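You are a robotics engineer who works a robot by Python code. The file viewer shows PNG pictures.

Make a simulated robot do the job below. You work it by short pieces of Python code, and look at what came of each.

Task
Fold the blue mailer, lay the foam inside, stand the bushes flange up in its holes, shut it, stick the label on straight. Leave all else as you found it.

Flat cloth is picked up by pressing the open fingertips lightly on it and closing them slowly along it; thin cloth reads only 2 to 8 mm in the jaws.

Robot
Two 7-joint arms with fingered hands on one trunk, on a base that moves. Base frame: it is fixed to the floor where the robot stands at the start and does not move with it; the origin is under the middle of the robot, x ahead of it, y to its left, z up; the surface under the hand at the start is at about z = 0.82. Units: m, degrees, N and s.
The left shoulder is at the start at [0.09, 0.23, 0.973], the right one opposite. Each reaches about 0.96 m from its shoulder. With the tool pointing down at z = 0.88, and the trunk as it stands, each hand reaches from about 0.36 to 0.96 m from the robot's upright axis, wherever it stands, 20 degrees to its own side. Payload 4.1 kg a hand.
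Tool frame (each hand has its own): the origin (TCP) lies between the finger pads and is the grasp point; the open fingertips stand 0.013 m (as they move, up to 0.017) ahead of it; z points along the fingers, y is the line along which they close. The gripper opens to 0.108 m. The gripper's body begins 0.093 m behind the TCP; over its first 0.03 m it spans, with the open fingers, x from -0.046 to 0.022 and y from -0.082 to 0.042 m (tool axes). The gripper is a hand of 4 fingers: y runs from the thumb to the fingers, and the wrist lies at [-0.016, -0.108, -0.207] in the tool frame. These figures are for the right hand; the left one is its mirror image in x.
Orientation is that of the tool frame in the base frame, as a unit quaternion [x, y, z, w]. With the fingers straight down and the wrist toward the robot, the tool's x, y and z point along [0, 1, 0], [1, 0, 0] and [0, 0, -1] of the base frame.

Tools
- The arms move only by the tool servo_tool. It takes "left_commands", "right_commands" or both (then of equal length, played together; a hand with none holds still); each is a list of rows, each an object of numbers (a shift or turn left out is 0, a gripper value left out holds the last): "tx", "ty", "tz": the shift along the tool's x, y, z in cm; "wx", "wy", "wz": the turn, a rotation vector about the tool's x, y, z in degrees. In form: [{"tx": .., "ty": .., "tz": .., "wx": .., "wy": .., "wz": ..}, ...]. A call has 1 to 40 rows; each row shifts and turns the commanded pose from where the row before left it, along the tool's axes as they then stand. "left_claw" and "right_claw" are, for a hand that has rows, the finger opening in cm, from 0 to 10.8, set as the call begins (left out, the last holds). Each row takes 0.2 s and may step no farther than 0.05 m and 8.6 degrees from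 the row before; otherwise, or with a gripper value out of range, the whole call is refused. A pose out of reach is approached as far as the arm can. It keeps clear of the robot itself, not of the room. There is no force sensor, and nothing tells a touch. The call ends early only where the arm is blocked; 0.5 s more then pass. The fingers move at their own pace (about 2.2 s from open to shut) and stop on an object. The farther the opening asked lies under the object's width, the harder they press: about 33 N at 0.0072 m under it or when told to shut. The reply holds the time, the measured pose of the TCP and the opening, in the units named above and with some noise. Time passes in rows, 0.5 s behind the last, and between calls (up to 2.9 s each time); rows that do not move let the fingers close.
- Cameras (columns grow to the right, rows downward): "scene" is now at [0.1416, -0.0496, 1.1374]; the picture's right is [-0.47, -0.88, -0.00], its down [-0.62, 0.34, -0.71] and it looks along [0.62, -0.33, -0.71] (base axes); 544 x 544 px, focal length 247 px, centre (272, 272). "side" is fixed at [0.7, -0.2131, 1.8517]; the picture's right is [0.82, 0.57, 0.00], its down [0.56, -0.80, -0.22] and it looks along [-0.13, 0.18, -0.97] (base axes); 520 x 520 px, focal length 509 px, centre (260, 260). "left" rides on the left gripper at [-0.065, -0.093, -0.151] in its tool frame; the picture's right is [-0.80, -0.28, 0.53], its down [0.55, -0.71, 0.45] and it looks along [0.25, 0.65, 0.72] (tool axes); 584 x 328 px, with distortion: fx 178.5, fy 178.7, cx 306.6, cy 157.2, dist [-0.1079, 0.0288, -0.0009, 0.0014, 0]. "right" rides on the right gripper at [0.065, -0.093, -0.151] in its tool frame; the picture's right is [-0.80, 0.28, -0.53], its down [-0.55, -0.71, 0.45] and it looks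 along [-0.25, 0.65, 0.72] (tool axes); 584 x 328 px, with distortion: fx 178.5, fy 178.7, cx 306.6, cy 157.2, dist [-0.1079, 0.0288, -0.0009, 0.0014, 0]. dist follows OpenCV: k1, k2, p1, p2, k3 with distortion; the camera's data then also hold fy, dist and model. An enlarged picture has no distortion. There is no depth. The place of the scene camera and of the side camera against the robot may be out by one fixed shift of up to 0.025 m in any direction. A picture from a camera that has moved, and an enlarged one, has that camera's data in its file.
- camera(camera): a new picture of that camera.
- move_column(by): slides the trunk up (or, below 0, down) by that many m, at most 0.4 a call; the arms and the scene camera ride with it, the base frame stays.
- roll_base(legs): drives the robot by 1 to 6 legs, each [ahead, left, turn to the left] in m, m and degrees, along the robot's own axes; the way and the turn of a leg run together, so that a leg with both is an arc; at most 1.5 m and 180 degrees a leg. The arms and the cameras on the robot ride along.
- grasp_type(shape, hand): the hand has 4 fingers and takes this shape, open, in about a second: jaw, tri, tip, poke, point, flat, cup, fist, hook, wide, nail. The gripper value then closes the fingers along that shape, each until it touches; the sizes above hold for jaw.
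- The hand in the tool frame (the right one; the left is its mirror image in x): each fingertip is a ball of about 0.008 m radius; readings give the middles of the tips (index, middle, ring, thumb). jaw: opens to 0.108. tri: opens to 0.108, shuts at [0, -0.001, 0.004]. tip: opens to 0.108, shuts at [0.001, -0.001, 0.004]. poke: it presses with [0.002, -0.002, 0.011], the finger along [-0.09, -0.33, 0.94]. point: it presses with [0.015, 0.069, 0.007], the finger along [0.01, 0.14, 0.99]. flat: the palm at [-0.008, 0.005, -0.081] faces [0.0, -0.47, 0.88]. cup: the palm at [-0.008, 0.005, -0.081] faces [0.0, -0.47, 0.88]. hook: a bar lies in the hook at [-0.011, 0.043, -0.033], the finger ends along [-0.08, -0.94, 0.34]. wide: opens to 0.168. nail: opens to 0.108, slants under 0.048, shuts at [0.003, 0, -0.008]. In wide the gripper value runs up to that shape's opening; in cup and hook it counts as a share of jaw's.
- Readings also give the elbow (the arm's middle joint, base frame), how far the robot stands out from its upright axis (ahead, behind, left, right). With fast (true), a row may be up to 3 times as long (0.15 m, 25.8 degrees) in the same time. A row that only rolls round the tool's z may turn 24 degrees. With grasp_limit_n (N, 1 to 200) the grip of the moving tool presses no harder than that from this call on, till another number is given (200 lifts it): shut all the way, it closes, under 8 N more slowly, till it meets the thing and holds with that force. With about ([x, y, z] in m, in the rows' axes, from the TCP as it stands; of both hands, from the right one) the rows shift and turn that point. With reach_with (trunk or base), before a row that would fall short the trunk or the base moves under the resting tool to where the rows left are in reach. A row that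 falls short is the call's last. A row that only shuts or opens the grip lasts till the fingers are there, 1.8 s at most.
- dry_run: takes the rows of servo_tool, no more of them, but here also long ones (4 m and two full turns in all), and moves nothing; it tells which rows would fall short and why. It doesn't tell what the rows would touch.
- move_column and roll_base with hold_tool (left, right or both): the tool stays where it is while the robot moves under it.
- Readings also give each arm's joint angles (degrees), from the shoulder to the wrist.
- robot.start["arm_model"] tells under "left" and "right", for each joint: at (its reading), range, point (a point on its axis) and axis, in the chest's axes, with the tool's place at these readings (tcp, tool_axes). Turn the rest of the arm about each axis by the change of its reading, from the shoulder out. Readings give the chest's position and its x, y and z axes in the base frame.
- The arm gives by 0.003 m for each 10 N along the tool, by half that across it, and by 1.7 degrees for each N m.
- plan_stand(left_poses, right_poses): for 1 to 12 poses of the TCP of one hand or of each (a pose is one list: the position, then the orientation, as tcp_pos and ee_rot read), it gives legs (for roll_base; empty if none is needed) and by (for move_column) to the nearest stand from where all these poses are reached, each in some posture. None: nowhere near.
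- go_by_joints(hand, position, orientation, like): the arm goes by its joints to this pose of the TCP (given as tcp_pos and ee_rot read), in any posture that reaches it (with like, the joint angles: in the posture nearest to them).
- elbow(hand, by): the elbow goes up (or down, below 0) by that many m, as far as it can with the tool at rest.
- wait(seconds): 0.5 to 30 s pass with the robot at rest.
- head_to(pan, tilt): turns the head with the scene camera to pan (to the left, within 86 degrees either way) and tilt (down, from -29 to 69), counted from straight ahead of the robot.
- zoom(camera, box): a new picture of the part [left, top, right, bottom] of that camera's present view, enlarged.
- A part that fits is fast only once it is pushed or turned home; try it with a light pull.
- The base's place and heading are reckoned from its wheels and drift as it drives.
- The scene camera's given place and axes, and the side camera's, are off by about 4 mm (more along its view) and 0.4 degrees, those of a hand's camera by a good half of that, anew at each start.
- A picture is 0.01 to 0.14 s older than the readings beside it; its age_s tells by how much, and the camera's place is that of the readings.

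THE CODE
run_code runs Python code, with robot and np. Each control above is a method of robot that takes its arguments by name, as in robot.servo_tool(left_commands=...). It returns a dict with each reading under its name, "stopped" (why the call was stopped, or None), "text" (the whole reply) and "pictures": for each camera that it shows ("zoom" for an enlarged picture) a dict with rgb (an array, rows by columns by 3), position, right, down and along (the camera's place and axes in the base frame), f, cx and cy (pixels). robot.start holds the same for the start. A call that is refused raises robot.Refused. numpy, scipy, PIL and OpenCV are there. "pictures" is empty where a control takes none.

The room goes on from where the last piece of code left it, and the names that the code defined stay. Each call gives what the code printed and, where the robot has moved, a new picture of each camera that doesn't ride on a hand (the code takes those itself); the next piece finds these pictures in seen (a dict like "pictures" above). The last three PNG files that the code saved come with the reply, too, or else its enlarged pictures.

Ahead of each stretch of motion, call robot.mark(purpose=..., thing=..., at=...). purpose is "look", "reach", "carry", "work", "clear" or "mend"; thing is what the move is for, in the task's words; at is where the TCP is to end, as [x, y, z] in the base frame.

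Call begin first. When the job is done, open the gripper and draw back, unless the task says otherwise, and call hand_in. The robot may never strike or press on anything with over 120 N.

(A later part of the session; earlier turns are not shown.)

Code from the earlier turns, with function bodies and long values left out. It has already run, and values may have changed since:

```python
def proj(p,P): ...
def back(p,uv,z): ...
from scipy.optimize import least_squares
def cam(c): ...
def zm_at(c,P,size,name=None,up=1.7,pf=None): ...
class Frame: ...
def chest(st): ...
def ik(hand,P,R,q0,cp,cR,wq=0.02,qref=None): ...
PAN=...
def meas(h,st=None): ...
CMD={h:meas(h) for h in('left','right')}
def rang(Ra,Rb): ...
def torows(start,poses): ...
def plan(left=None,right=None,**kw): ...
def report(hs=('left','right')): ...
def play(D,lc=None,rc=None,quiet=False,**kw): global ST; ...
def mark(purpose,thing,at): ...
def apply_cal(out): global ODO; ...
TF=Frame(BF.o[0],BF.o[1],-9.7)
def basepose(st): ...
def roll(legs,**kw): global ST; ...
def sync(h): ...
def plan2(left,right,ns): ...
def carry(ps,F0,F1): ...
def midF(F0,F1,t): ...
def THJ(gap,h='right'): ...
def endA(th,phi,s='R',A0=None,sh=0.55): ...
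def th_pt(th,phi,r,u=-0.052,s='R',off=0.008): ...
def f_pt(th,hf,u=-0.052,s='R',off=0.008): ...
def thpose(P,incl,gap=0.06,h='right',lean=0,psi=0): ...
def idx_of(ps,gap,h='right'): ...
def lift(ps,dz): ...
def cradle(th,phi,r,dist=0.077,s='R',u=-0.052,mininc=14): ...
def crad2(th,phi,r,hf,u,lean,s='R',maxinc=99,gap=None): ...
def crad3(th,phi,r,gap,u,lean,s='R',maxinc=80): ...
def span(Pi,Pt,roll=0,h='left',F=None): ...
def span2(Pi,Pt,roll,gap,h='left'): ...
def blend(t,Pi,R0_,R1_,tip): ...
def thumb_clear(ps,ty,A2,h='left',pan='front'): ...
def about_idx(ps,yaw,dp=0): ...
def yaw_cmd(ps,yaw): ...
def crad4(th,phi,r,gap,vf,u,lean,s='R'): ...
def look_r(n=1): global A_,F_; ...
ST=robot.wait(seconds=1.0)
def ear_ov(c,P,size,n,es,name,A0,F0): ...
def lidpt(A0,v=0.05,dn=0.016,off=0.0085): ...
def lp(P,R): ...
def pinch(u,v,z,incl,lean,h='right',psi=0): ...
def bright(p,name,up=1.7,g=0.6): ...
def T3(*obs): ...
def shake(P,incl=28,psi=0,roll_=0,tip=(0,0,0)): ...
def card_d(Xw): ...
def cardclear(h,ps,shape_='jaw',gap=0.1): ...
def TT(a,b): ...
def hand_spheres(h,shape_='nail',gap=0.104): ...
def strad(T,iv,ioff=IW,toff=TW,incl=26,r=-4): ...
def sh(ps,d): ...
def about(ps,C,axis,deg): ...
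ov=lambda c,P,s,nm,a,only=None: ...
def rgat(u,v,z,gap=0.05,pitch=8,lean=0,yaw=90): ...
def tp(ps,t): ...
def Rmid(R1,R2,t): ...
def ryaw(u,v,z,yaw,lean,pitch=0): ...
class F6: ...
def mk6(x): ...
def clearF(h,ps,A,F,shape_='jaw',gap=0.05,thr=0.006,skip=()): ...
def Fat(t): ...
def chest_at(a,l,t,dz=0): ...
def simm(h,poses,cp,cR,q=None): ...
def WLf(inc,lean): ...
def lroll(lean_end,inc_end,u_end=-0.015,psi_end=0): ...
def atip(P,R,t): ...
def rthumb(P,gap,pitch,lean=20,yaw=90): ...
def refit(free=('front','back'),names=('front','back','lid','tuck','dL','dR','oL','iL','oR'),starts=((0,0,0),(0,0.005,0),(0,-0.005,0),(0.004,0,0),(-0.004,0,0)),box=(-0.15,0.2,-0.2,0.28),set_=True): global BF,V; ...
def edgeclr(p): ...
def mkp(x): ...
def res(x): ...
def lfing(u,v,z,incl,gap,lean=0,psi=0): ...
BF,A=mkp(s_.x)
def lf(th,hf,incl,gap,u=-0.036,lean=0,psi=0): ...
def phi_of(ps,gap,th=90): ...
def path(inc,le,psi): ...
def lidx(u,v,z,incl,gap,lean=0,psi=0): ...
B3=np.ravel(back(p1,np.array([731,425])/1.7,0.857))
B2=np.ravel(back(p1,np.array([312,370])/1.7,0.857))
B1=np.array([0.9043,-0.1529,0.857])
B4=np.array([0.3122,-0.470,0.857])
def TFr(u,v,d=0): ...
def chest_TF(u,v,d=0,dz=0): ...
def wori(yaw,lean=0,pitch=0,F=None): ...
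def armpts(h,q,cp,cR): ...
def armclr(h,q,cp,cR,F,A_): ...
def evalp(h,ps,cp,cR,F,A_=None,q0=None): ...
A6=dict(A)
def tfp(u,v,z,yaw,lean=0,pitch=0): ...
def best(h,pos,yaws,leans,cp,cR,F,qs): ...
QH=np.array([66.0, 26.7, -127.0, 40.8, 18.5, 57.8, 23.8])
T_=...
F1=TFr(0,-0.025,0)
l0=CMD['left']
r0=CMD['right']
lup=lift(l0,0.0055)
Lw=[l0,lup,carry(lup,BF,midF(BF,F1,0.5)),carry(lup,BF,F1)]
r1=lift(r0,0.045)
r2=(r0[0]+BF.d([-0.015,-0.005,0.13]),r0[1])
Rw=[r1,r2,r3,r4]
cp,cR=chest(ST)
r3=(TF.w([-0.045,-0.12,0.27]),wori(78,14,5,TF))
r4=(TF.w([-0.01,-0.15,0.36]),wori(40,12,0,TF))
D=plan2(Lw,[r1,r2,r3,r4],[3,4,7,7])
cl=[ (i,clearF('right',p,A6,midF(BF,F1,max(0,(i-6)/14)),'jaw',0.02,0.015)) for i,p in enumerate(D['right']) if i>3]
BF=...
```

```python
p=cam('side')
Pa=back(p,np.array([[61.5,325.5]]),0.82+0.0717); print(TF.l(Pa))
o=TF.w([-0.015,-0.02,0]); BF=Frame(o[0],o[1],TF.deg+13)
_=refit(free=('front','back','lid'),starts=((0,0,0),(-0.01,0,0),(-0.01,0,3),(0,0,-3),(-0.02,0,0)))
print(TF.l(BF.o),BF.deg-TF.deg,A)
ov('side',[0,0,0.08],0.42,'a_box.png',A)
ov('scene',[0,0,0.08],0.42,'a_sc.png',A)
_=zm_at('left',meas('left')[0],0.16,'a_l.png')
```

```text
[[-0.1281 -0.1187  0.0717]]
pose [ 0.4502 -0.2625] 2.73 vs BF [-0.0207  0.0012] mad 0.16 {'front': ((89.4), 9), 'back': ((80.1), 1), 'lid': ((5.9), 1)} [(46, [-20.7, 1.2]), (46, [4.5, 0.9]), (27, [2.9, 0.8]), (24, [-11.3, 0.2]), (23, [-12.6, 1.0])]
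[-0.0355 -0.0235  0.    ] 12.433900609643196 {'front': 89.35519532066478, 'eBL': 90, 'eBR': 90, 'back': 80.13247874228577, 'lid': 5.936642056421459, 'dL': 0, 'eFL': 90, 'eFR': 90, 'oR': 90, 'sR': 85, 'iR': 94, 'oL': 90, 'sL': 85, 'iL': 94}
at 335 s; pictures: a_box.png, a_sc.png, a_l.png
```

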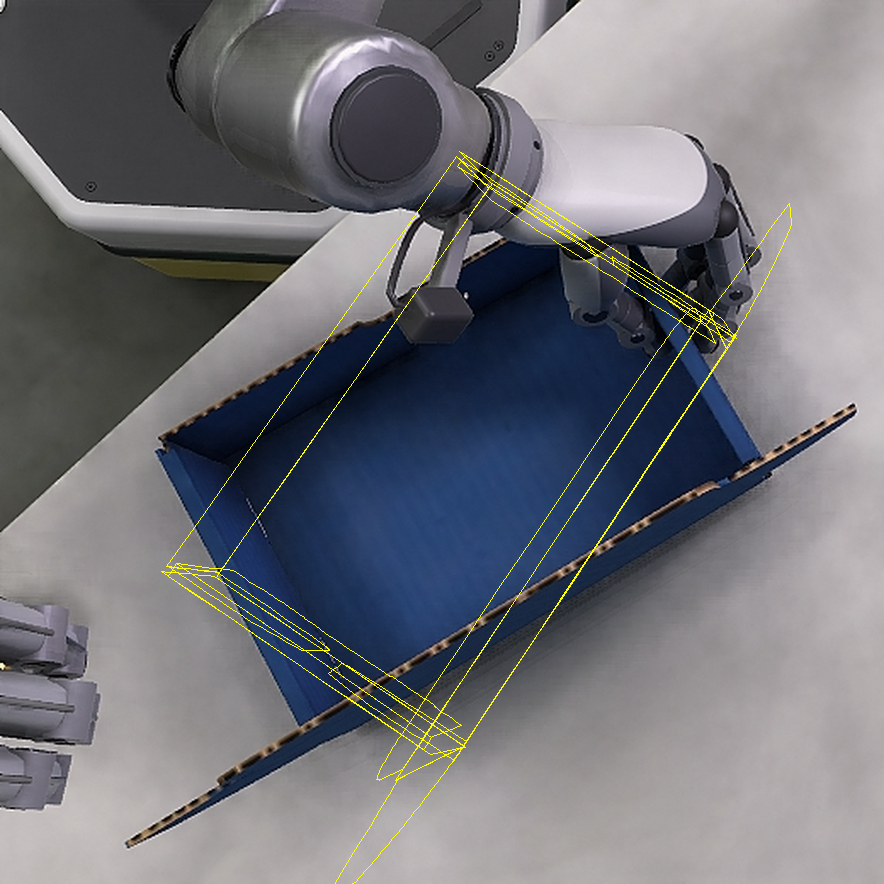

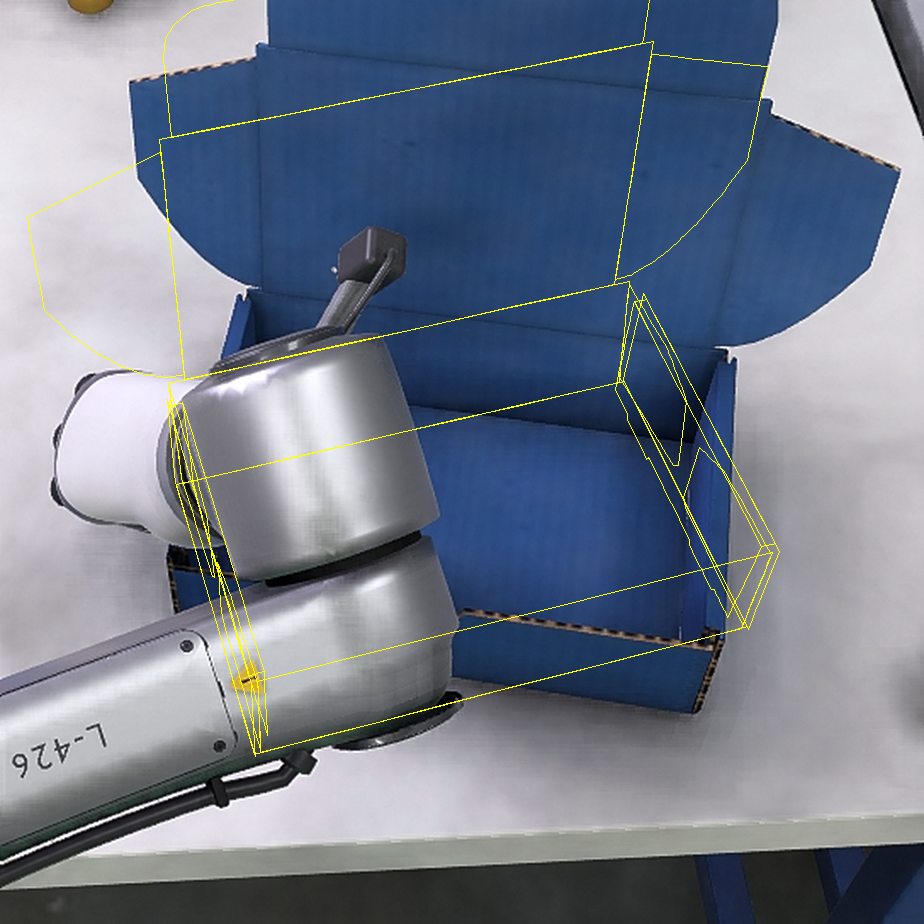

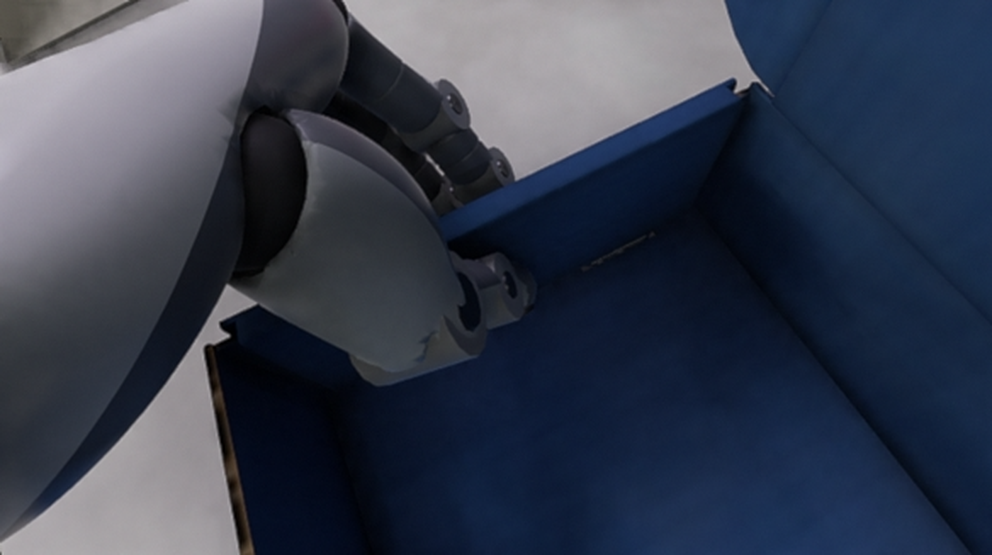

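```python
A.update(front=86.3,back=86.3,lid=-1.3)
Ft=Frame(0,0,TF.deg-12); o=Pa[0]-Ft.R@np.array([-0.082,-0.122,0]); BF=Frame(o[0],o[1],TF.deg-12)
_=refit(free=('front','back','lid'),starts=((0,0,0),(0.003,0,0),(0,0,2),(0,0,-2),(-0.003,0,0)))
print(TF.l(BF.o),BF.deg-TF.deg,A)
ov('side',[0,0,0.08],0.42,'a_box.png',A)
ov('scene',[0,0,0.08],0.42,'a_sc.png',A)
report(); print(ST['left_fingertips']); R=meas('left')[1]; print(BF.R.T@R)
```

```text
pose [ 0.4646 -0.2569] -22.58 vs BF [0.0001 0.0009] mad 0.26 {'front': ((86.9), 28), 'back': ((91.1), 7), 'lid': ((-7.4), 1)} [(103, [0.1, 0.9]), (92, [-0.0, 0.9]), (73, [-0.8, 0.3]), (71, [0.3, 1.2]), (64, [0.5, 1.2])]
[-0.0223 -0.0155  0.    ] -12.88403967915253 {'front': 86.91306584587558, 'eBL': 90, 'eBR': 90, 'back': 91.09990678792681, 'lid': -7.364105713821311, 'dL': 0, 'eFL': 90, 'eFR': 90, 'oR': 90, 'sR': 85, 'iR': 94, 'oL': 90, 'sL': 85, 'iL': 94}
left BF [-0.0062  0.1085  0.0367] err mm [ 1.3 -2.5 -0.5] deg [-0.2  0.   0.2] gap 0.0079 wide q [34.0, 12.9, -62.1, 83.1, -0.8, -94.6, 146.3] elbow [-0.37  0.28  0.24]
right BF [ 0.0419 -0.1274  0.361 ] err mm [-0.1  1.   1. ] deg [-0.  -0.1 -0. ] gap 0.02 jaw q [106.9, 72.8, -126.5, 121.0, 27.3, -17.6, 73.7] elbow [-0.22 -0.49  0.71]
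[[-0.0088, 0.0101, 0.0031], [0.01, 0.0073, 0.0022], [0.0265, 0.006, 0.0007], [-0.0005, -0.0111, 0.0014]]
[[-0.9019  0.1514  0.4045]
 [ 0.0816  0.9794 -0.1847]
 [-0.4241 -0.1335 -0.8957]]
at 335 s; pictures: a_box.png, a_sc.png
```

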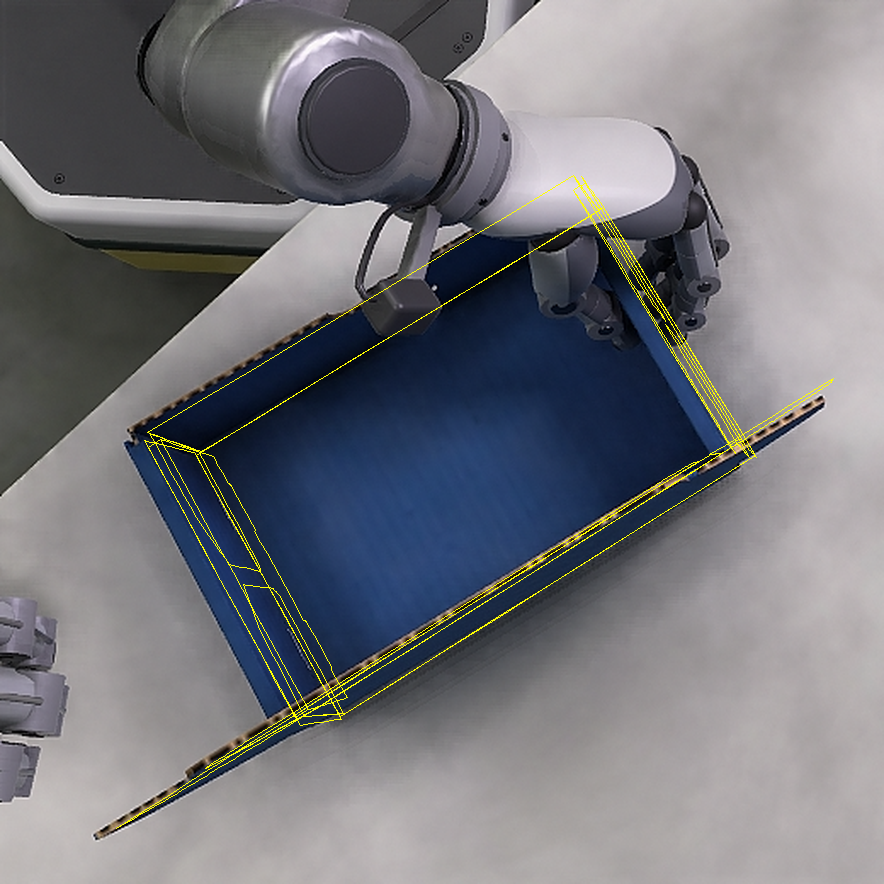

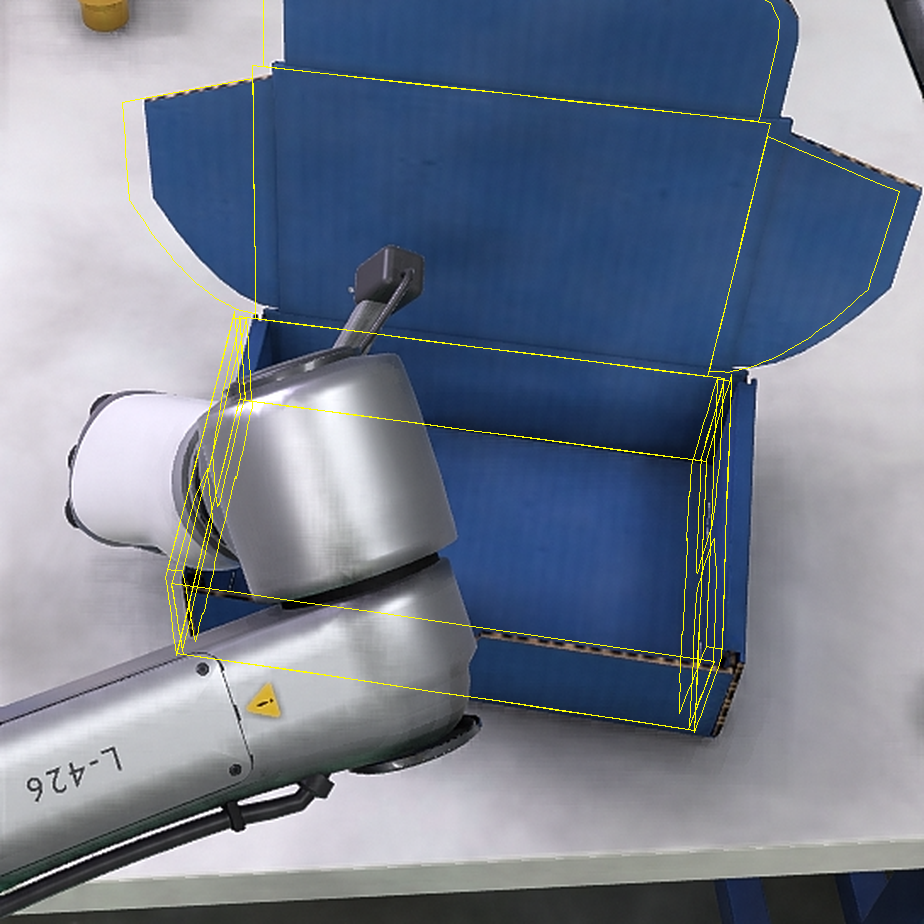

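```python
o=BF.w([0,-0.009,0]); BF=Frame(o[0],o[1],BF.deg); A.update(front=86.3,back=86.3,lid=-1.3)
mark('clear','blue mailer',CMD['left'][0])
play({'left':[CMD['left']]*3},lc=3.6)
_=zm_at('left',meas('left')[0],0.16,'a_l.png')
ov('side',[0,0,0.08],0.42,'a_box.png',A)
```

```text
t 337.5 rows 3
left BF [-0.0067  0.1181  0.0345] err mm [ 0.8 -1.9 -2.7] deg [-0.1 -0.2  0.1] gap 0.0368 wide q [33.9, 12.9, -62.1, 83.2, -0.9, -94.6, 146.4] elbow [-0.37  0.29  0.23]
at 338 s; pictures: scene, side, a_l.png, a_box.png
```

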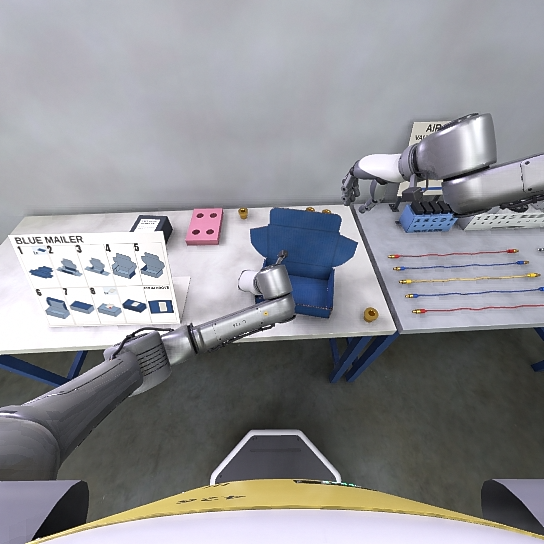

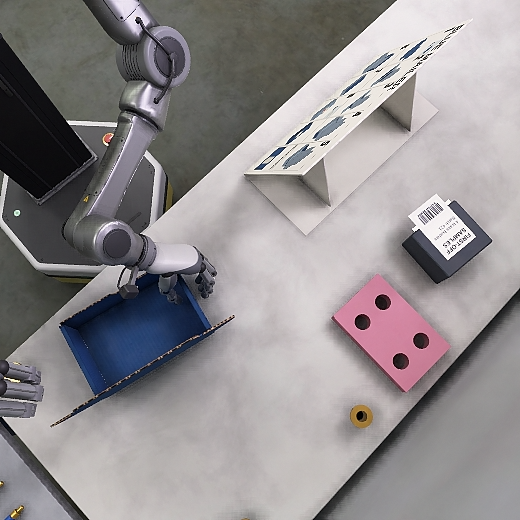

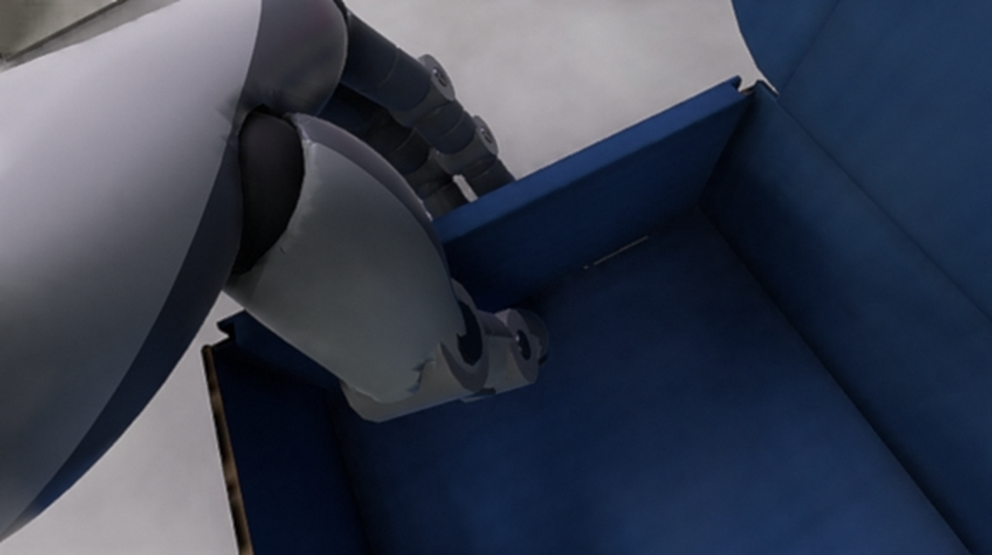

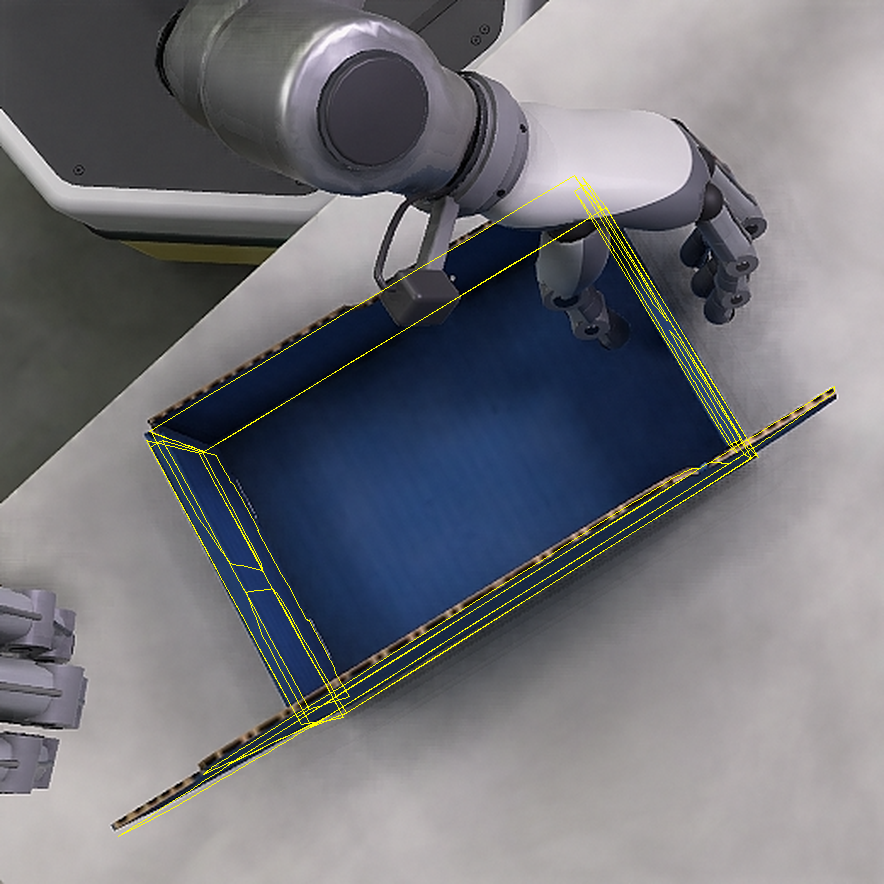

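```python
F=BF
T_=[('foamA',(0.329,0.322,0.018),-31,5,None),('putA',(0,0,0.02),59,5,1),('B1',(0.394,0.161,0.035),50,12,None),('B2',(0.378,-0.135,0.035),50,12,None),('B3',(0.359,-0.204,0.035),50,12,None),('B4',(-0.137,-0.251,0.035),50,12,None),('h1',(0.029,0.052,0.04),63,12,1),('h2',(-0.029,-0.052,0.04),63,12,1),('h3',(-0.029,0.052,0.04),63,12,1)]
QM=np.array([50,45,-85,100,20,-10,50.])
for (bu,bv,bd,dz) in [(-0.43,0.165,17,0),(-0.44,0.18,17,0),(-0.44,0.15,20,0),(-0.45,0.19,17,0)]:
    cp_,cR_=chest_TF(bu,bv,bd,dz); print('base',bu,bv,bd,dz)
    for q0 in (QH,QM):
        s=''
        for nm,pos,y,l,rel in T_:
            ps=(F.w(pos),wori(y,l,0,F)) if rel else tfp(*pos,y,l)
            s+=f" {nm}{evalp('right',ps,cp_,cR_,F,A6,q0)}"
        print(s)
b,Rb=basepose(ST); Fb=Frame(b[0],b[1],ST['robot x, y, heading'][2]); print(TF.l(Fb.o),Fb.deg-TF.deg)
l0=CMD['left']
Lw=[(l0[0]+BF.d([-0.012,0.005,0.065]),l0[1]),(l0[0]+BF.d([-0.05,0.03,0.115]),l0[1]),(Fb.w([0.37,0.29,0.16]),wori(-50,20,0,Fb))]
D=plan(left=Lw); cp,cR=chest(ST); print(simm('left',D['left'],cp,cR),len(D['left']))
print([(i,clearF('left',p,A6,BF,'wide',0.036,0.006)) for i,p in enumerate(D['left'])][:5],[clearF('left',p,A6,BF,'jaw',0.036,0.006) for p in D['left']][:6],min(cardclear('left',p) for p in D['left']))
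```

```text
base -0.43 0.165 17 0
 foamA(0, 29, 2, 86, 52) putA(0, 2, 3, 382, 51) B1(0, 51, 3, 328, 41) B2(0, 44, 3, 506, 99) B3(0, 37, 3, 512, 125) B4(0, 2, 3, 556, 202) h1(0, 21, 4, 335, 61) h2(0, 2, 3, 433, 105) h3(0, 16, 4, 330, 118)
 foamA(0, 27, 2, 80, 51) putA(0, 21, 4, 382, 74) B1(0, 57, 3, 328, 34) B2(0, 51, 3, 507, 94) B3(0, 52, 3, 515, 121) B4(0, 19, 3, 564, 202) h1(0, 20, 4, 335, 61) h2(0, 21, 4, 433, 118) h3(0, 16, 4, 330, 118)
base -0.44 0.18 17 0
 foamA(0, 31, 2, 84, 57) putA(0, 2, 3, 382, 59) B1(0, 50, 3, 328, 37) B2(0, 38, 3, 494, 89) B3(0, 33, 3, 500, 111) B4(0, 2, 3, 550, 202) h1(0, 22, 4, 335, 61) h2(0, 2, 3, 433, 116) h3(0, 2, 3, 330, 70)
 foamA(0, 28, 2, 77, 56) putA(0, 22, 4, 382, 74) B1(0, 54, 3, 328, 33) B2(0, 48, 3, 496, 82) B3(0, 46, 4, 503, 105) B4(0, 16, 7, 557, 202) h1(0, 21, 4, 335, 61) h2(0, 23, 4, 433, 118) h3(0, 17, 4, 330, 118)
base -0.44 0.15 20 0
 foamA(0, 30, 2, 84, 57) putA(0, 2, 3, 382, 48) B1(0, 52, 3, 328, 42) B2(0, 47, 3, 511, 101) B3(0, 39, 3, 518, 129) B4(0, 2, 3, 555, 202) h1(0, 20, 4, 335, 61) h2(0, 2, 3, 433, 99) h3(0, 16, 4, 330, 118)
 foamA(0, 28, 2, 78, 57) putA(0, 21, 4, 382, 74) B1(0, 58, 3, 328, 34) B2(0, 54, 3, 512, 97) B3(0, 55, 3, 521, 124) B4(0, 21, 3, 567, 202) h1(0, 20, 4, 335, 61) h2(0, 20, 4, 433, 118) h3(0, 16, 4, 330, 118)
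base -0.45 0.19 17 0
 foamA(0, 31, 2, 80, 66) putA(0, 2, 3, 382, 65) B1(0, 48, 3, 328, 34) B2(0, 33, 3, 483, 77) B3(0, 30, 3, 491, 94) B4(0, 2, 3, 547, 202) h1(0, 23, 4, 335, 61) h2(0, 2, 3, 433, 118) h3(0, 2, 3, 330, 77)
 foamA(0, 29, 2, 73, 66) putA(0, 23, 4, 382, 74) B1(0, 50, 3, 328, 32) B2(0, 45, 4, 486, 68) B3(0, 39, 4, 494, 88) B4(0, 4, 1, 616, 202) h1(0, 22, 4, 335, 61) h2(0, 25, 4, 433, 119) h3(0, 18, 4, 330, 118)
[-0.642   0.0767  0.    ] -3.3000000000000007
(2, 6, np.float64(0.0), np.float64(0.54), array([ 22.,  92., -84., 132., -54., -24.,  95.])) 25
[(0, []), (1, []), (2, []), (3, []), (4, [])] [[('thumb', 'iL', 6)], [], [], [], [], []] 80
at 338 s; pictures: none, as the robot has not moved
```

```python
Lw=[(l0[0]+BF.d([-0.008,0.006,0.065]),l0[1]),(l0[0]+BF.d([-0.045,0.045,0.11]),wori(-65,22,-5,BF)),(Fb.w([0.38,0.28,0.15]),wori(-45,20,0,Fb))]
D=plan(left=Lw,step=0.04); print(simm('left',D['left'],cp,cR),len(D['left']),min(cardclear('left',p) for p in D['left']))
t=robot.dry_run(left_commands=torows(CMD['left'],D['left']))['text']; print(t[:300])
if t.startswith('every row'):
    mark('clear','blue mailer',Lw[-1][0]); play(D)
    _=zm_at('side',BF.w([0,0,0.04]),0.4,'a_box.png')
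```

```text
(11, 6, np.float64(0.0), np.float64(0.51), array([ 23.,  88., -86., 132., -50., -30.,  93.])) 33 100
every row is in reach
left fingertips at the last pose, as now bent (base frame): [[0.309, 0.099, 0.97], [0.323, 0.11, 0.974], [0.337, 0.119, 0.982], [0.291, 0.148, 0.96]]
Traceback (most recent call last):
  File "code213", line 5, in <module>
    mark('clear','blue mailer',Lw[-1][0]); play(D)
                                           ~~~~^^^
  File "code16", line 48, in play
    ST=robot.servo_tool(**a,**kw)
Refused: row 31 steps farther than a row can; nothing moved
at 338 s; pictures: scene, side
```

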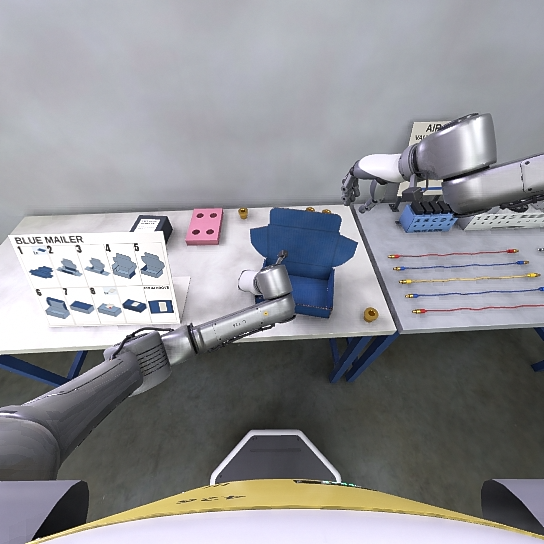

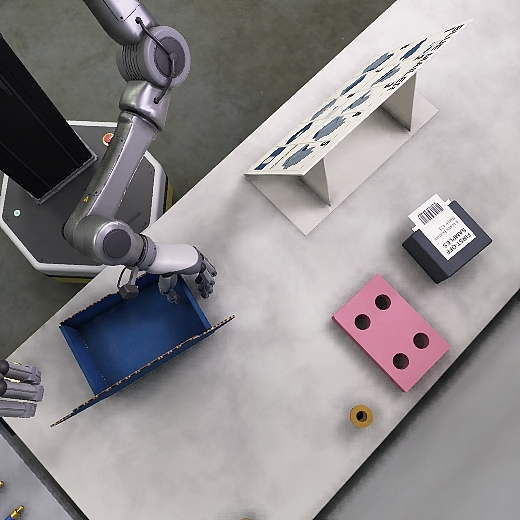

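```python
R_end=wori(-15,18,0,Fb)
Lw=[(l0[0]+BF.d([-0.008,0.006,0.07]),l0[1]),(l0[0]+BF.d([-0.04,0.03,0.115]),Rmid(l0[1],R_end,0.2)),(Fb.w([0.39,0.27,0.15]),R_end)]
D=plan(left=Lw,step=0.04); print(simm('left',D['left'],cp,cR),len(D['left']),min(cardclear('left',p) for p in D['left']))
def steps(d,h): 
    d=[CMD[h]]+list(d); return round(max(np.linalg.norm(a[0]-b[0]) for a,b in zip(d[1:],d[:-1])),4),round(max(rang(a[1],b[1]) for a,b in zip(d[1:],d[:-1])),1)
print(steps(D['left'],'left'),[c for c in [clearF('left',p,A6,BF,'jaw',0.036,0.012) for p in D['left']]])
q=np.array(ST['left_joint angles']); out=[]
for P,R in D['left']:
    q,_,_=ik('left',P,R,q,cp,cR); out.append(armclr('left',q,cp,cR,BF,A6))
print(out)
t=robot.dry_run(left_commands=torows(CMD['left'],D['left']))['text']; print(t[:300])
```

```text
(6, 4, np.float64(0.0), np.float64(0.46), array([ 23.,  79., -90., 138., -39., -60., 102.])) 17 82
(np.float64(0.0386), np.float64(6.5)) [[('thumb', 'sL', 9), ('thumb', 'iL', 7)], [], [], [], [], [], [], [], [], [], [], [], [], [], [], [], []]
[(204, 139), (204, 147), (203, 160), (204, 177), (208, 195), (215, 213), (215, 233), (212, 254), (210, 276), (210, 298), (213, 320), (219, 344), (227, 369), (239, 396), (253, 424), (271, 454), (279, 468)]
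every row is in reach
left fingertips at the last pose, as now bent (base frame): [[0.329, 0.095, 0.972], [0.336, 0.111, 0.974], [0.344, 0.127, 0.979], [0.29, 0.127, 0.959]]
at 338 s; pictures: scene, side
```

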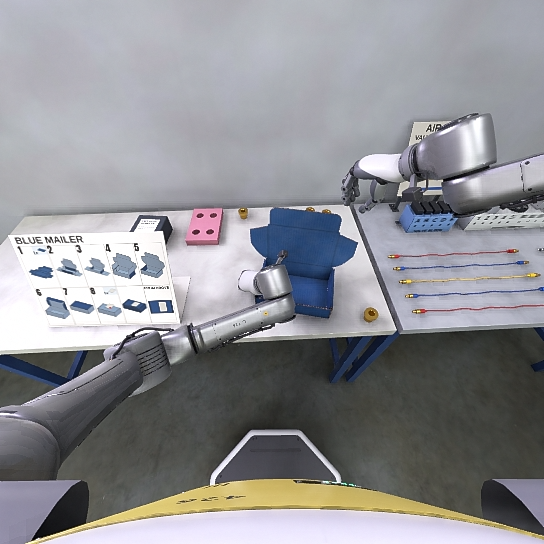

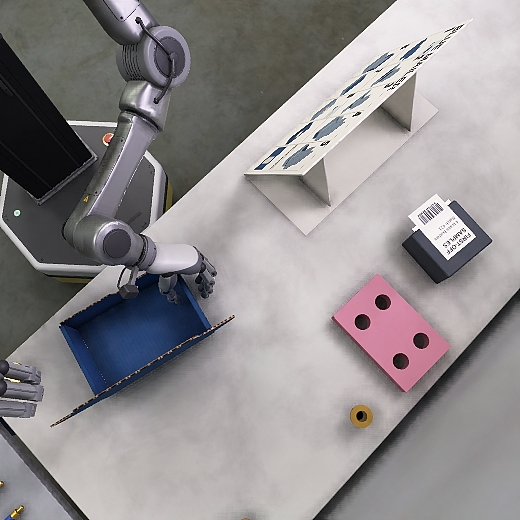

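```python
FS=TFr(-0.435,0.17,17)
R_end=wori(-20,12,0,Fb)
Lw=[(l0[0]+BF.d([-0.008,0.006,0.07]),l0[1]),(l0[0]+BF.d([-0.04,0.03,0.115]),Rmid(l0[1],R_end,0.2)),(Fb.w([0.37,0.29,0.15]),R_end)]
D=plan(left=Lw,step=0.04); print(simm('left',D['left'],cp,cR),len(D['left']),min(cardclear('left',p) for p in D['left']),steps(D['left'],'left'))
print([cardclear('left',carry(Lw[-1],Fb,midF(Fb,FS,t)),'jaw',0.036) for t in np.linspace(0,1,6)])
print([clearF('right',carry(CMD['right'],Fb,midF(Fb,FS,t)),A6,BF,'jaw',0.02,0.04) for t in np.linspace(0,1,6)])
t=robot.dry_run(left_commands=torows(CMD['left'],D['left']))['text']; print(t[:100])
if t.startswith('every row'):
    mark('clear','blue mailer',Lw[-1][0]); play(D)
    _=zm_at('side',BF.w([0,0,0.04]),0.4,'a_box.png'); _=zm_at('scene',BF.w([0,0,0.08]),0.4,'a_sc.png')
print(ODO)
```

```text
(4, 4, np.float64(0.0), np.float64(0.49), array([ 18.,  86., -85., 139., -34., -49.,  97.])) 18 78 (np.float64(0.0383), np.float64(6.3))
[151, 134, 118, 103, 90, 77]
[[], [], [], [], [], []]
every row is in reach
left fingertips at the last pose, as now bent (base frame): [[0.313, 0.117, 0.
t 342.2 rows 18
left BF [-0.3082  0.308   0.1502] err mm [-0.1 -0.2  0.2] deg [ 0.1 -0.1 -0.1] gap 0.0368 wide q [17.1, 85.9, -83.0, 139.6, -33.1, -48.6, 96.1] elbow [-0.6   0.59  0.49]
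(array([[ 1.    , -0.0009,  0.    ],
       [ 0.0009,  1.    ,  0.    ],
       [ 0.    ,  0.    ,  1.    ]]), array([-0.0003,  0.0007,  0.    ]))
at 342 s; pictures: scene, side, a_box.png, a_sc.png
```

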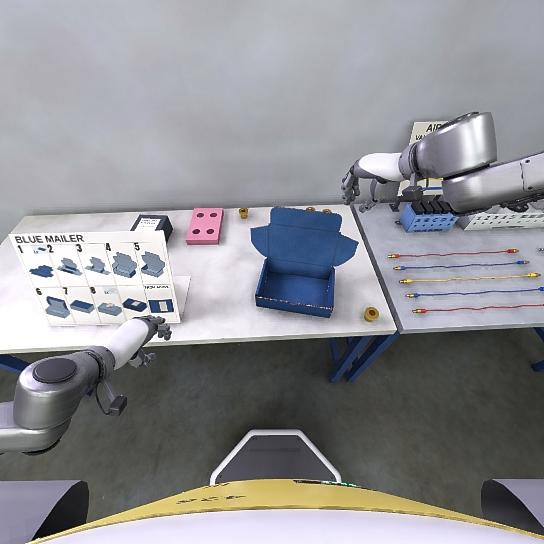

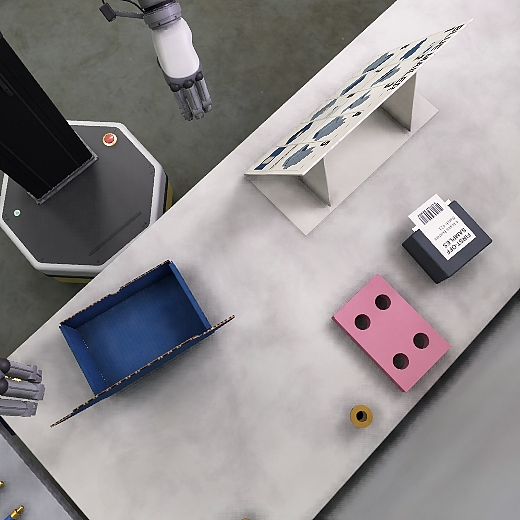

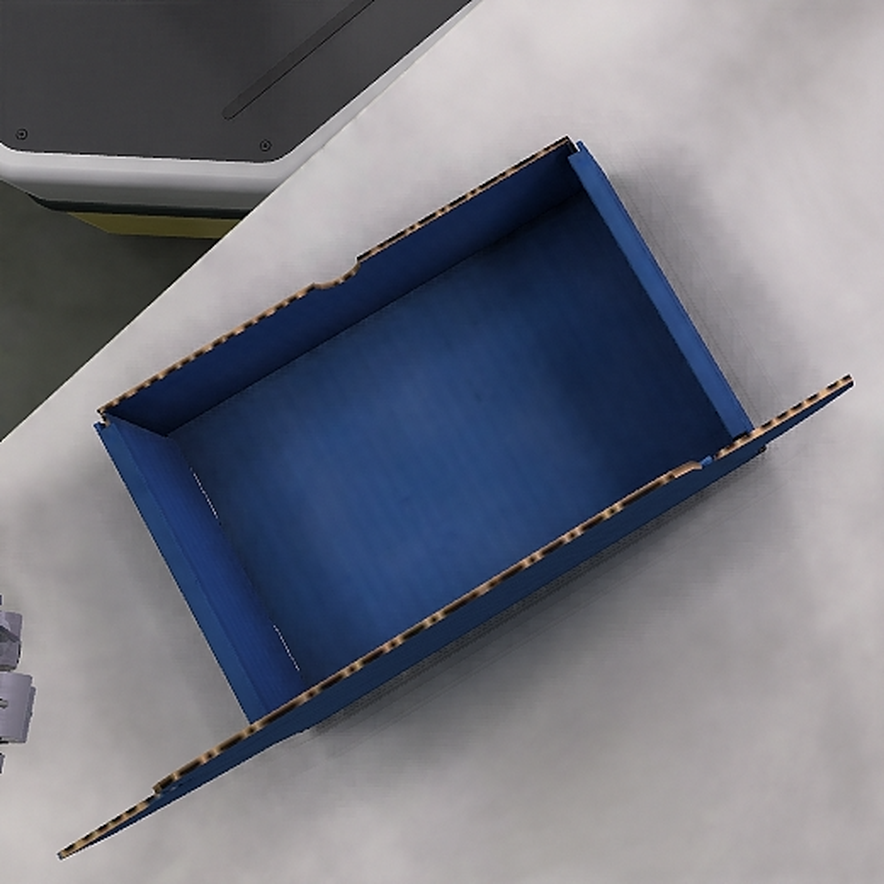

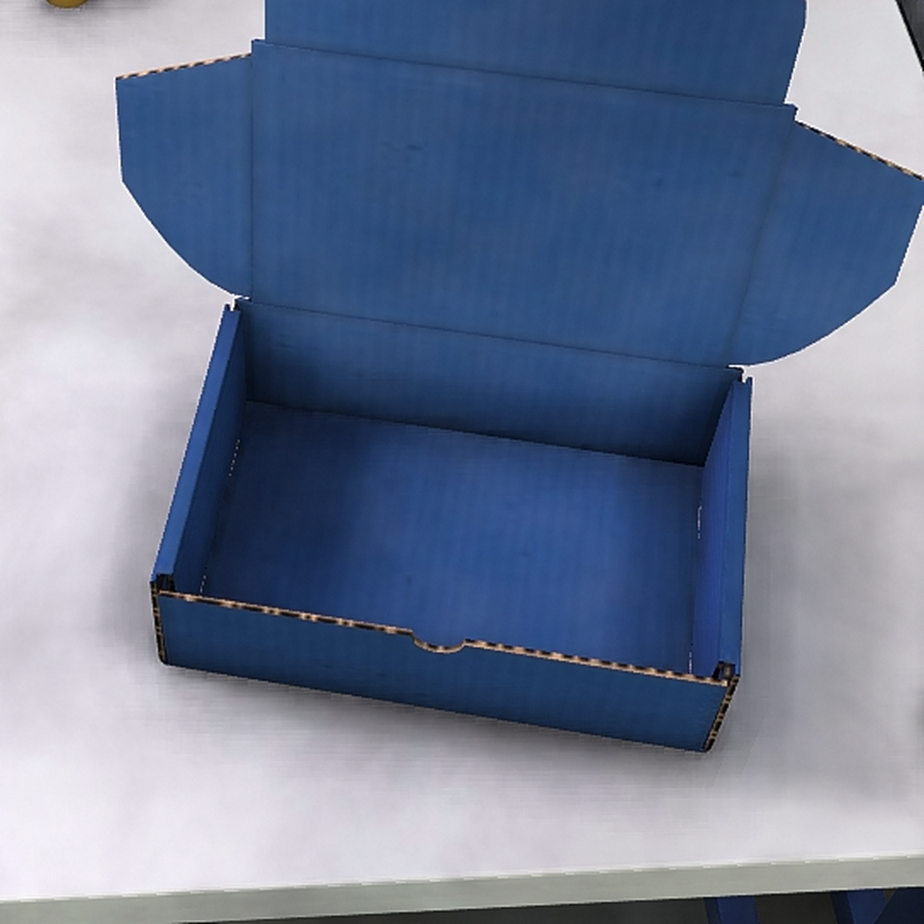

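```python
_=refit(free=('front','back','lid'),starts=((0,0,0),(0.002,0,0),(0,0.002,0),(0,-0.002,0),(-0.002,0,0)))
print(TF.l(BF.o),BF.deg-TF.deg,A)
ov('side',[0,0,0.08],0.42,'a_box.png',A); ov('scene',[0,0,0.1],0.42,'a_sc.png',A)
import cv2
def holes_in(p,guess,z,r0=0.0157,bright_out=True,name=None):
    """fit circle of radius ~r0 on plane z around each guess using edge points"""
    g=p['rgb'].astype(float); g=g[...,0]*0.6+g[...,1]*0.2+g[...,2]*0.2
    from scipy.ndimage import map_coordinates,gaussian_filter
    g=gaussian_filter(g,1.0); out=[]
    for c in guess:
        c=np.array(c[:2],float)
        for it in range(4):
            an=np.linspace(0,2*np.pi,48,endpoint=False); rr=np.linspace(r0-0.006/(1+it*0.6),r0+0.006/(1+it*0.6),61); pts=[];w=[]
            for a in an:
                X=np.stack([c[0]+rr*np.cos(a),c[1]+rr*np.sin(a),np.full_like(rr,z)],1); uv=proj(p,X)
                v=map_coordinates(g,[uv[:,1]-0.5,uv[:,0]-0.5],order=1,mode='nearest'); d=np.gradient(v)*(1 if bright_out else -1)
                k=d[2:-2].argmax()+2; pts.append(X[k,:2]); w.append(d[k])
            pts=np.array(pts); w=np.array(w); ok=w>0.3*np.median(w)
            s=least_squares(lambda x:(np.linalg.norm(pts[ok]-x[:2],axis=1)-x[2]),[*c,r0],loss='soft_l1',f_scale=0.0003); c=s.x[:2]
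        out.append([*s.x,np.median(np.abs(s.fun))])
    return np.array(out)
HO=np.array([(0.8231,0.0561),(0.8111,-0.0007),(0.9251,0.0348),(0.9131,-0.0221)])
for c in('side','scene'):
    p=zm_at(c,[0.868,0.0167,0.85],0.25); print(c,holes_in(p,HO,0.85).round(4))
```

```text
pose [ 0.4605 -0.2657] -23.43 vs BF [-0.0004 -0.0007] mad 0.29 {'front': ((85.7), 95), 'back': ((88.4), 0), 'lid': ((-3.0), 2)} [(251, [-0.4, -0.7]), (249, [-0.4, -0.7]), (248, [-0.4, -0.7]), (246, [-0.4, -0.7]), (245, [-0.4, -0.7])]
[-0.0248 -0.0249  0.    ] -13.730696926021995 {'front': 85.71388318509356, 'eBL': 90, 'eBR': 90, 'back': 88.38520236512048, 'lid': -2.966248840227573, 'dL': 0, 'eFL': 90, 'eFR': 90, 'oR': 90, 'sR': 85, 'iR': 94, 'oL': 90, 'sL': 85, 'iL': 94}
side [[ 0.8215  0.0565  0.0158  0.0001]
 [ 0.8096 -0.0002  0.0158  0.0001]
 [ 0.9233  0.0351  0.0158  0.0001]
 [ 0.9113 -0.0216  0.0158  0.0001]]
scene [[ 0.8205  0.0552  0.0157  0.0001]
 [ 0.8086 -0.0015  0.0158  0.0001]
 [ 0.922   0.0336  0.0157  0.0001]
 [ 0.91   -0.023   0.0158  0.0001]]
at 342 s; pictures: a_box.png, a_sc.png
```

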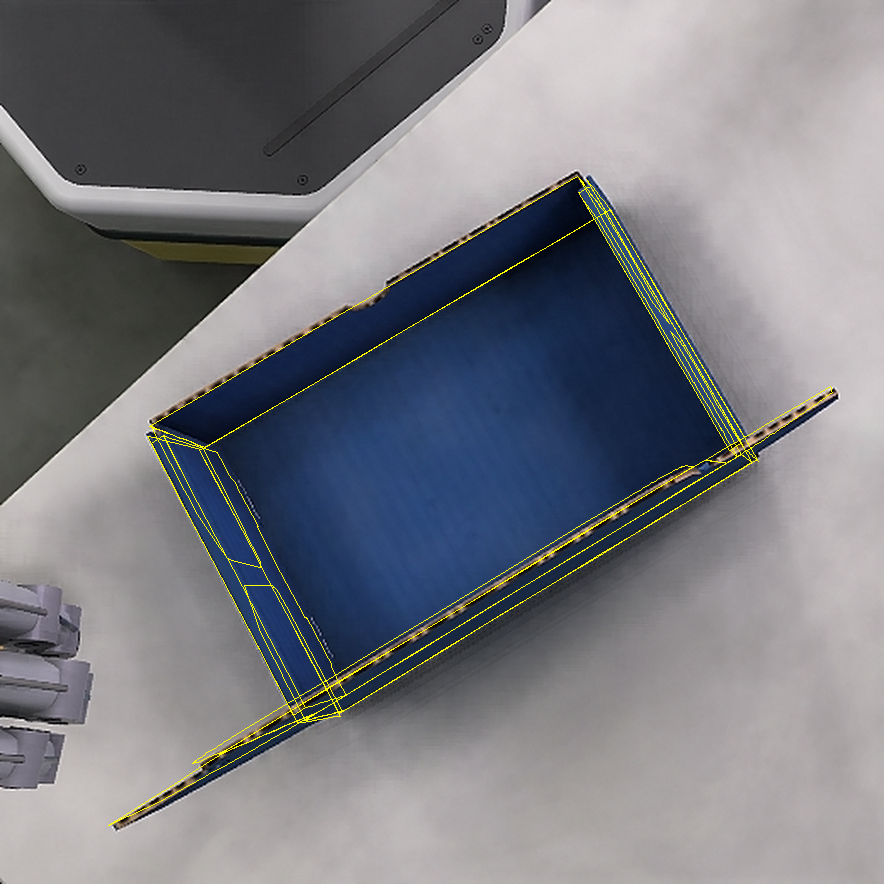

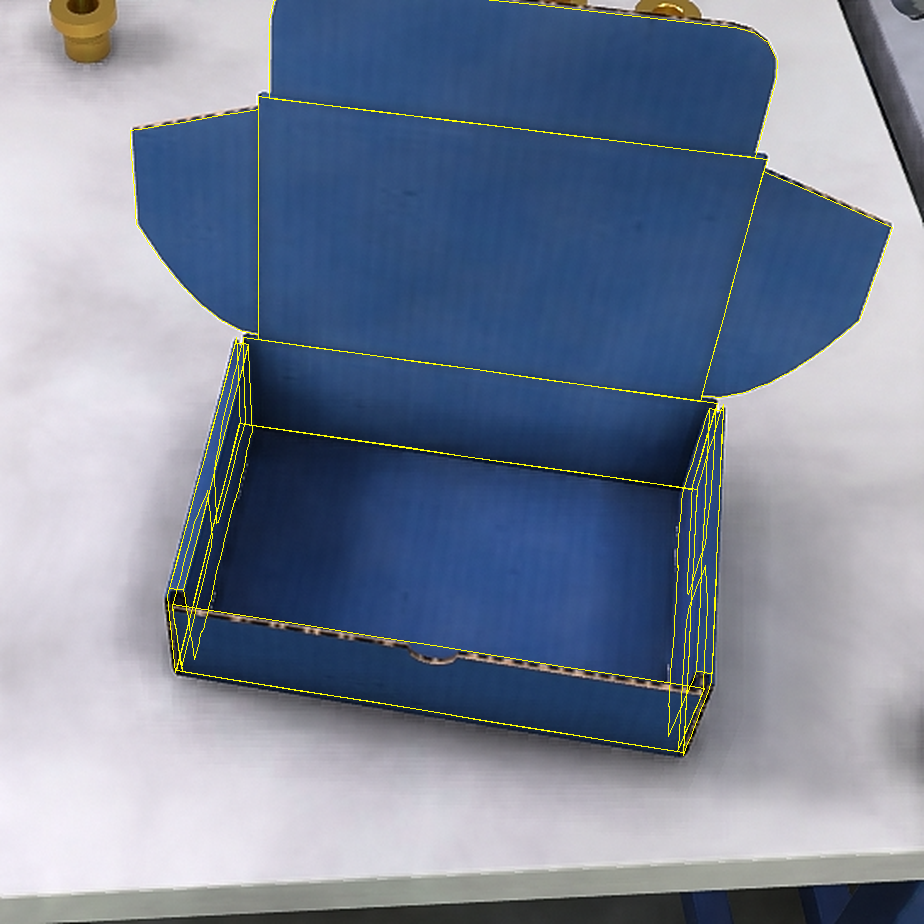

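```python
d=Fb.l(FS.o)[:2]; th=np.radians(FS.deg-Fb.deg)
Vm=np.array([[np.sin(th)/th,-(1-np.cos(th))/th],[(1-np.cos(th))/th,np.sin(th)/th]]); al=np.linalg.solve(Vm,d); print(d,al,np.degrees(th))
mark('reach','foam',carry(CMD['right'],Fb,FS)[0])
_=roll([[float(al[0]),float(al[1]),float(np.degrees(th))]])
b,Rb=basepose(ST); Fb=Frame(b[0],b[1],ST['robot x, y, heading'][2]); print(TF.l(Fb.o),Fb.deg-TF.deg); report()
```

```text
[0.2013 0.1051] [0.2178 0.0683] 20.3
None [0.0883, -0.0047, 7.8]
[-0.4356  0.1697  0.    ] 17.5
left BF [-0.2759  0.53    0.1507] err mm [ 3.3 -1.2  0.7] deg [ 0.  -0.3  0.5] gap 0.0368 wide q [17.0, 85.9, -83.0, 139.7, -33.3, -48.6, 96.2] elbow [-0.65  0.69  0.49]
right BF [0.2021 0.2576 0.3636] err mm [-1.9 -5.3  3.6] deg [-0.2 -0.1  0.4] gap 0.02 jaw q [107.6, 72.9, -127.0, 121.0, 27.9, -17.3, 73.4] elbow [ 0.09 -0.17  0.71]
at 344 s; pictures: scene, side
```

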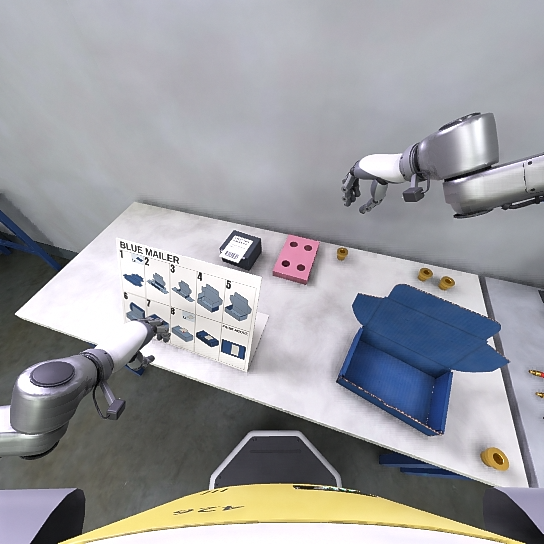

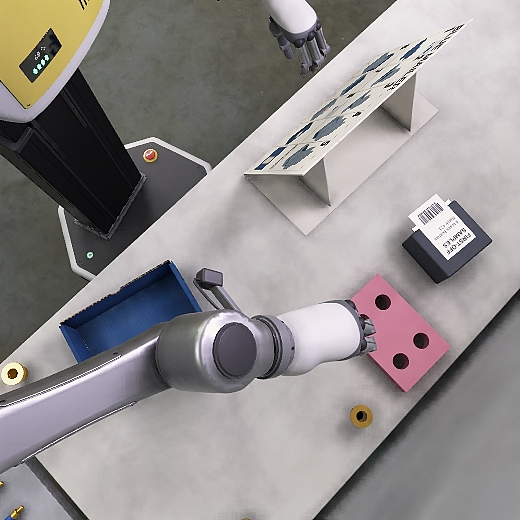

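```python
ST=robot.wait(seconds=0.5) if False else ST
sync('left'); sync('right')
HO=np.array([(0.8215,0.0565),(0.8096,-0.0002),(0.9233,0.0351),(0.9113,-0.0216)])
p=zm_at('scene',[0.868,0.0167,0.85],0.25,'a_f.png'); hs=holes_in(p,HO,0.85); hs=holes_in(p,hs,0.85); print(hs.round(4),(hs[:,:2]-HO).round(4))
for nm,B in dict(B1=B1,B2=B2,B3=B3,B4=B4).items():
    for c in('scene','side'):
        if c=='side' and nm in('B2','B3'): continue
        p=zm_at(c,[B[0],B[1],0.857],0.09,'a_%s.png'%nm if c=='scene' and nm in('B2','B4') else None); r=holes_in(p,[B],0.857,r0=0.0105); r=holes_in(p,r,0.857,r0=0.0105); print(nm,c,r.round(4),np.round(B[:2],4))
print(ST['chest position'],ST['chest axes'],ST['robot x, y, heading'])
```

```text
[[ 0.8226  0.0531  0.0157  0.0001]
 [ 0.8104 -0.0035  0.0158  0.    ]
 [ 0.9241  0.0312  0.0157  0.    ]
 [ 0.9119 -0.0255  0.0158  0.0001]] [[ 0.0011 -0.0034]
 [ 0.0008 -0.0033]
 [ 0.0008 -0.0039]
 [ 0.0006 -0.0039]]
B1 scene [[ 0.9026 -0.1558  0.0099  0.0001]] [ 0.9043 -0.1529]
B1 side [[ 0.9032 -0.1518  0.0102  0.0001]] [ 0.9043 -0.1529]
B2 scene [[ 0.838  -0.4448  0.01    0.0001]] [ 0.8386 -0.4423]
B3 scene [[ 0.8073 -0.5091  0.01    0.0001]] [ 0.8083 -0.5071]
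B4 scene [[ 0.3111 -0.4717  0.0101  0.0001]] [ 0.3122 -0.47  ]
B4 side [[ 0.3124 -0.4707  0.0105  0.0001]] [ 0.3122 -0.47  ]
[0.0899, -0.0026, 1.3602] [[0.991, 0.1335, -0.0008], [-0.1335, 0.991, 0.0007], [0.0009, -0.0006, 1.0]] [0.0883, -0.0047, 7.8]
at 344 s; pictures: a_f.png, a_B2.png, a_B4.png
```

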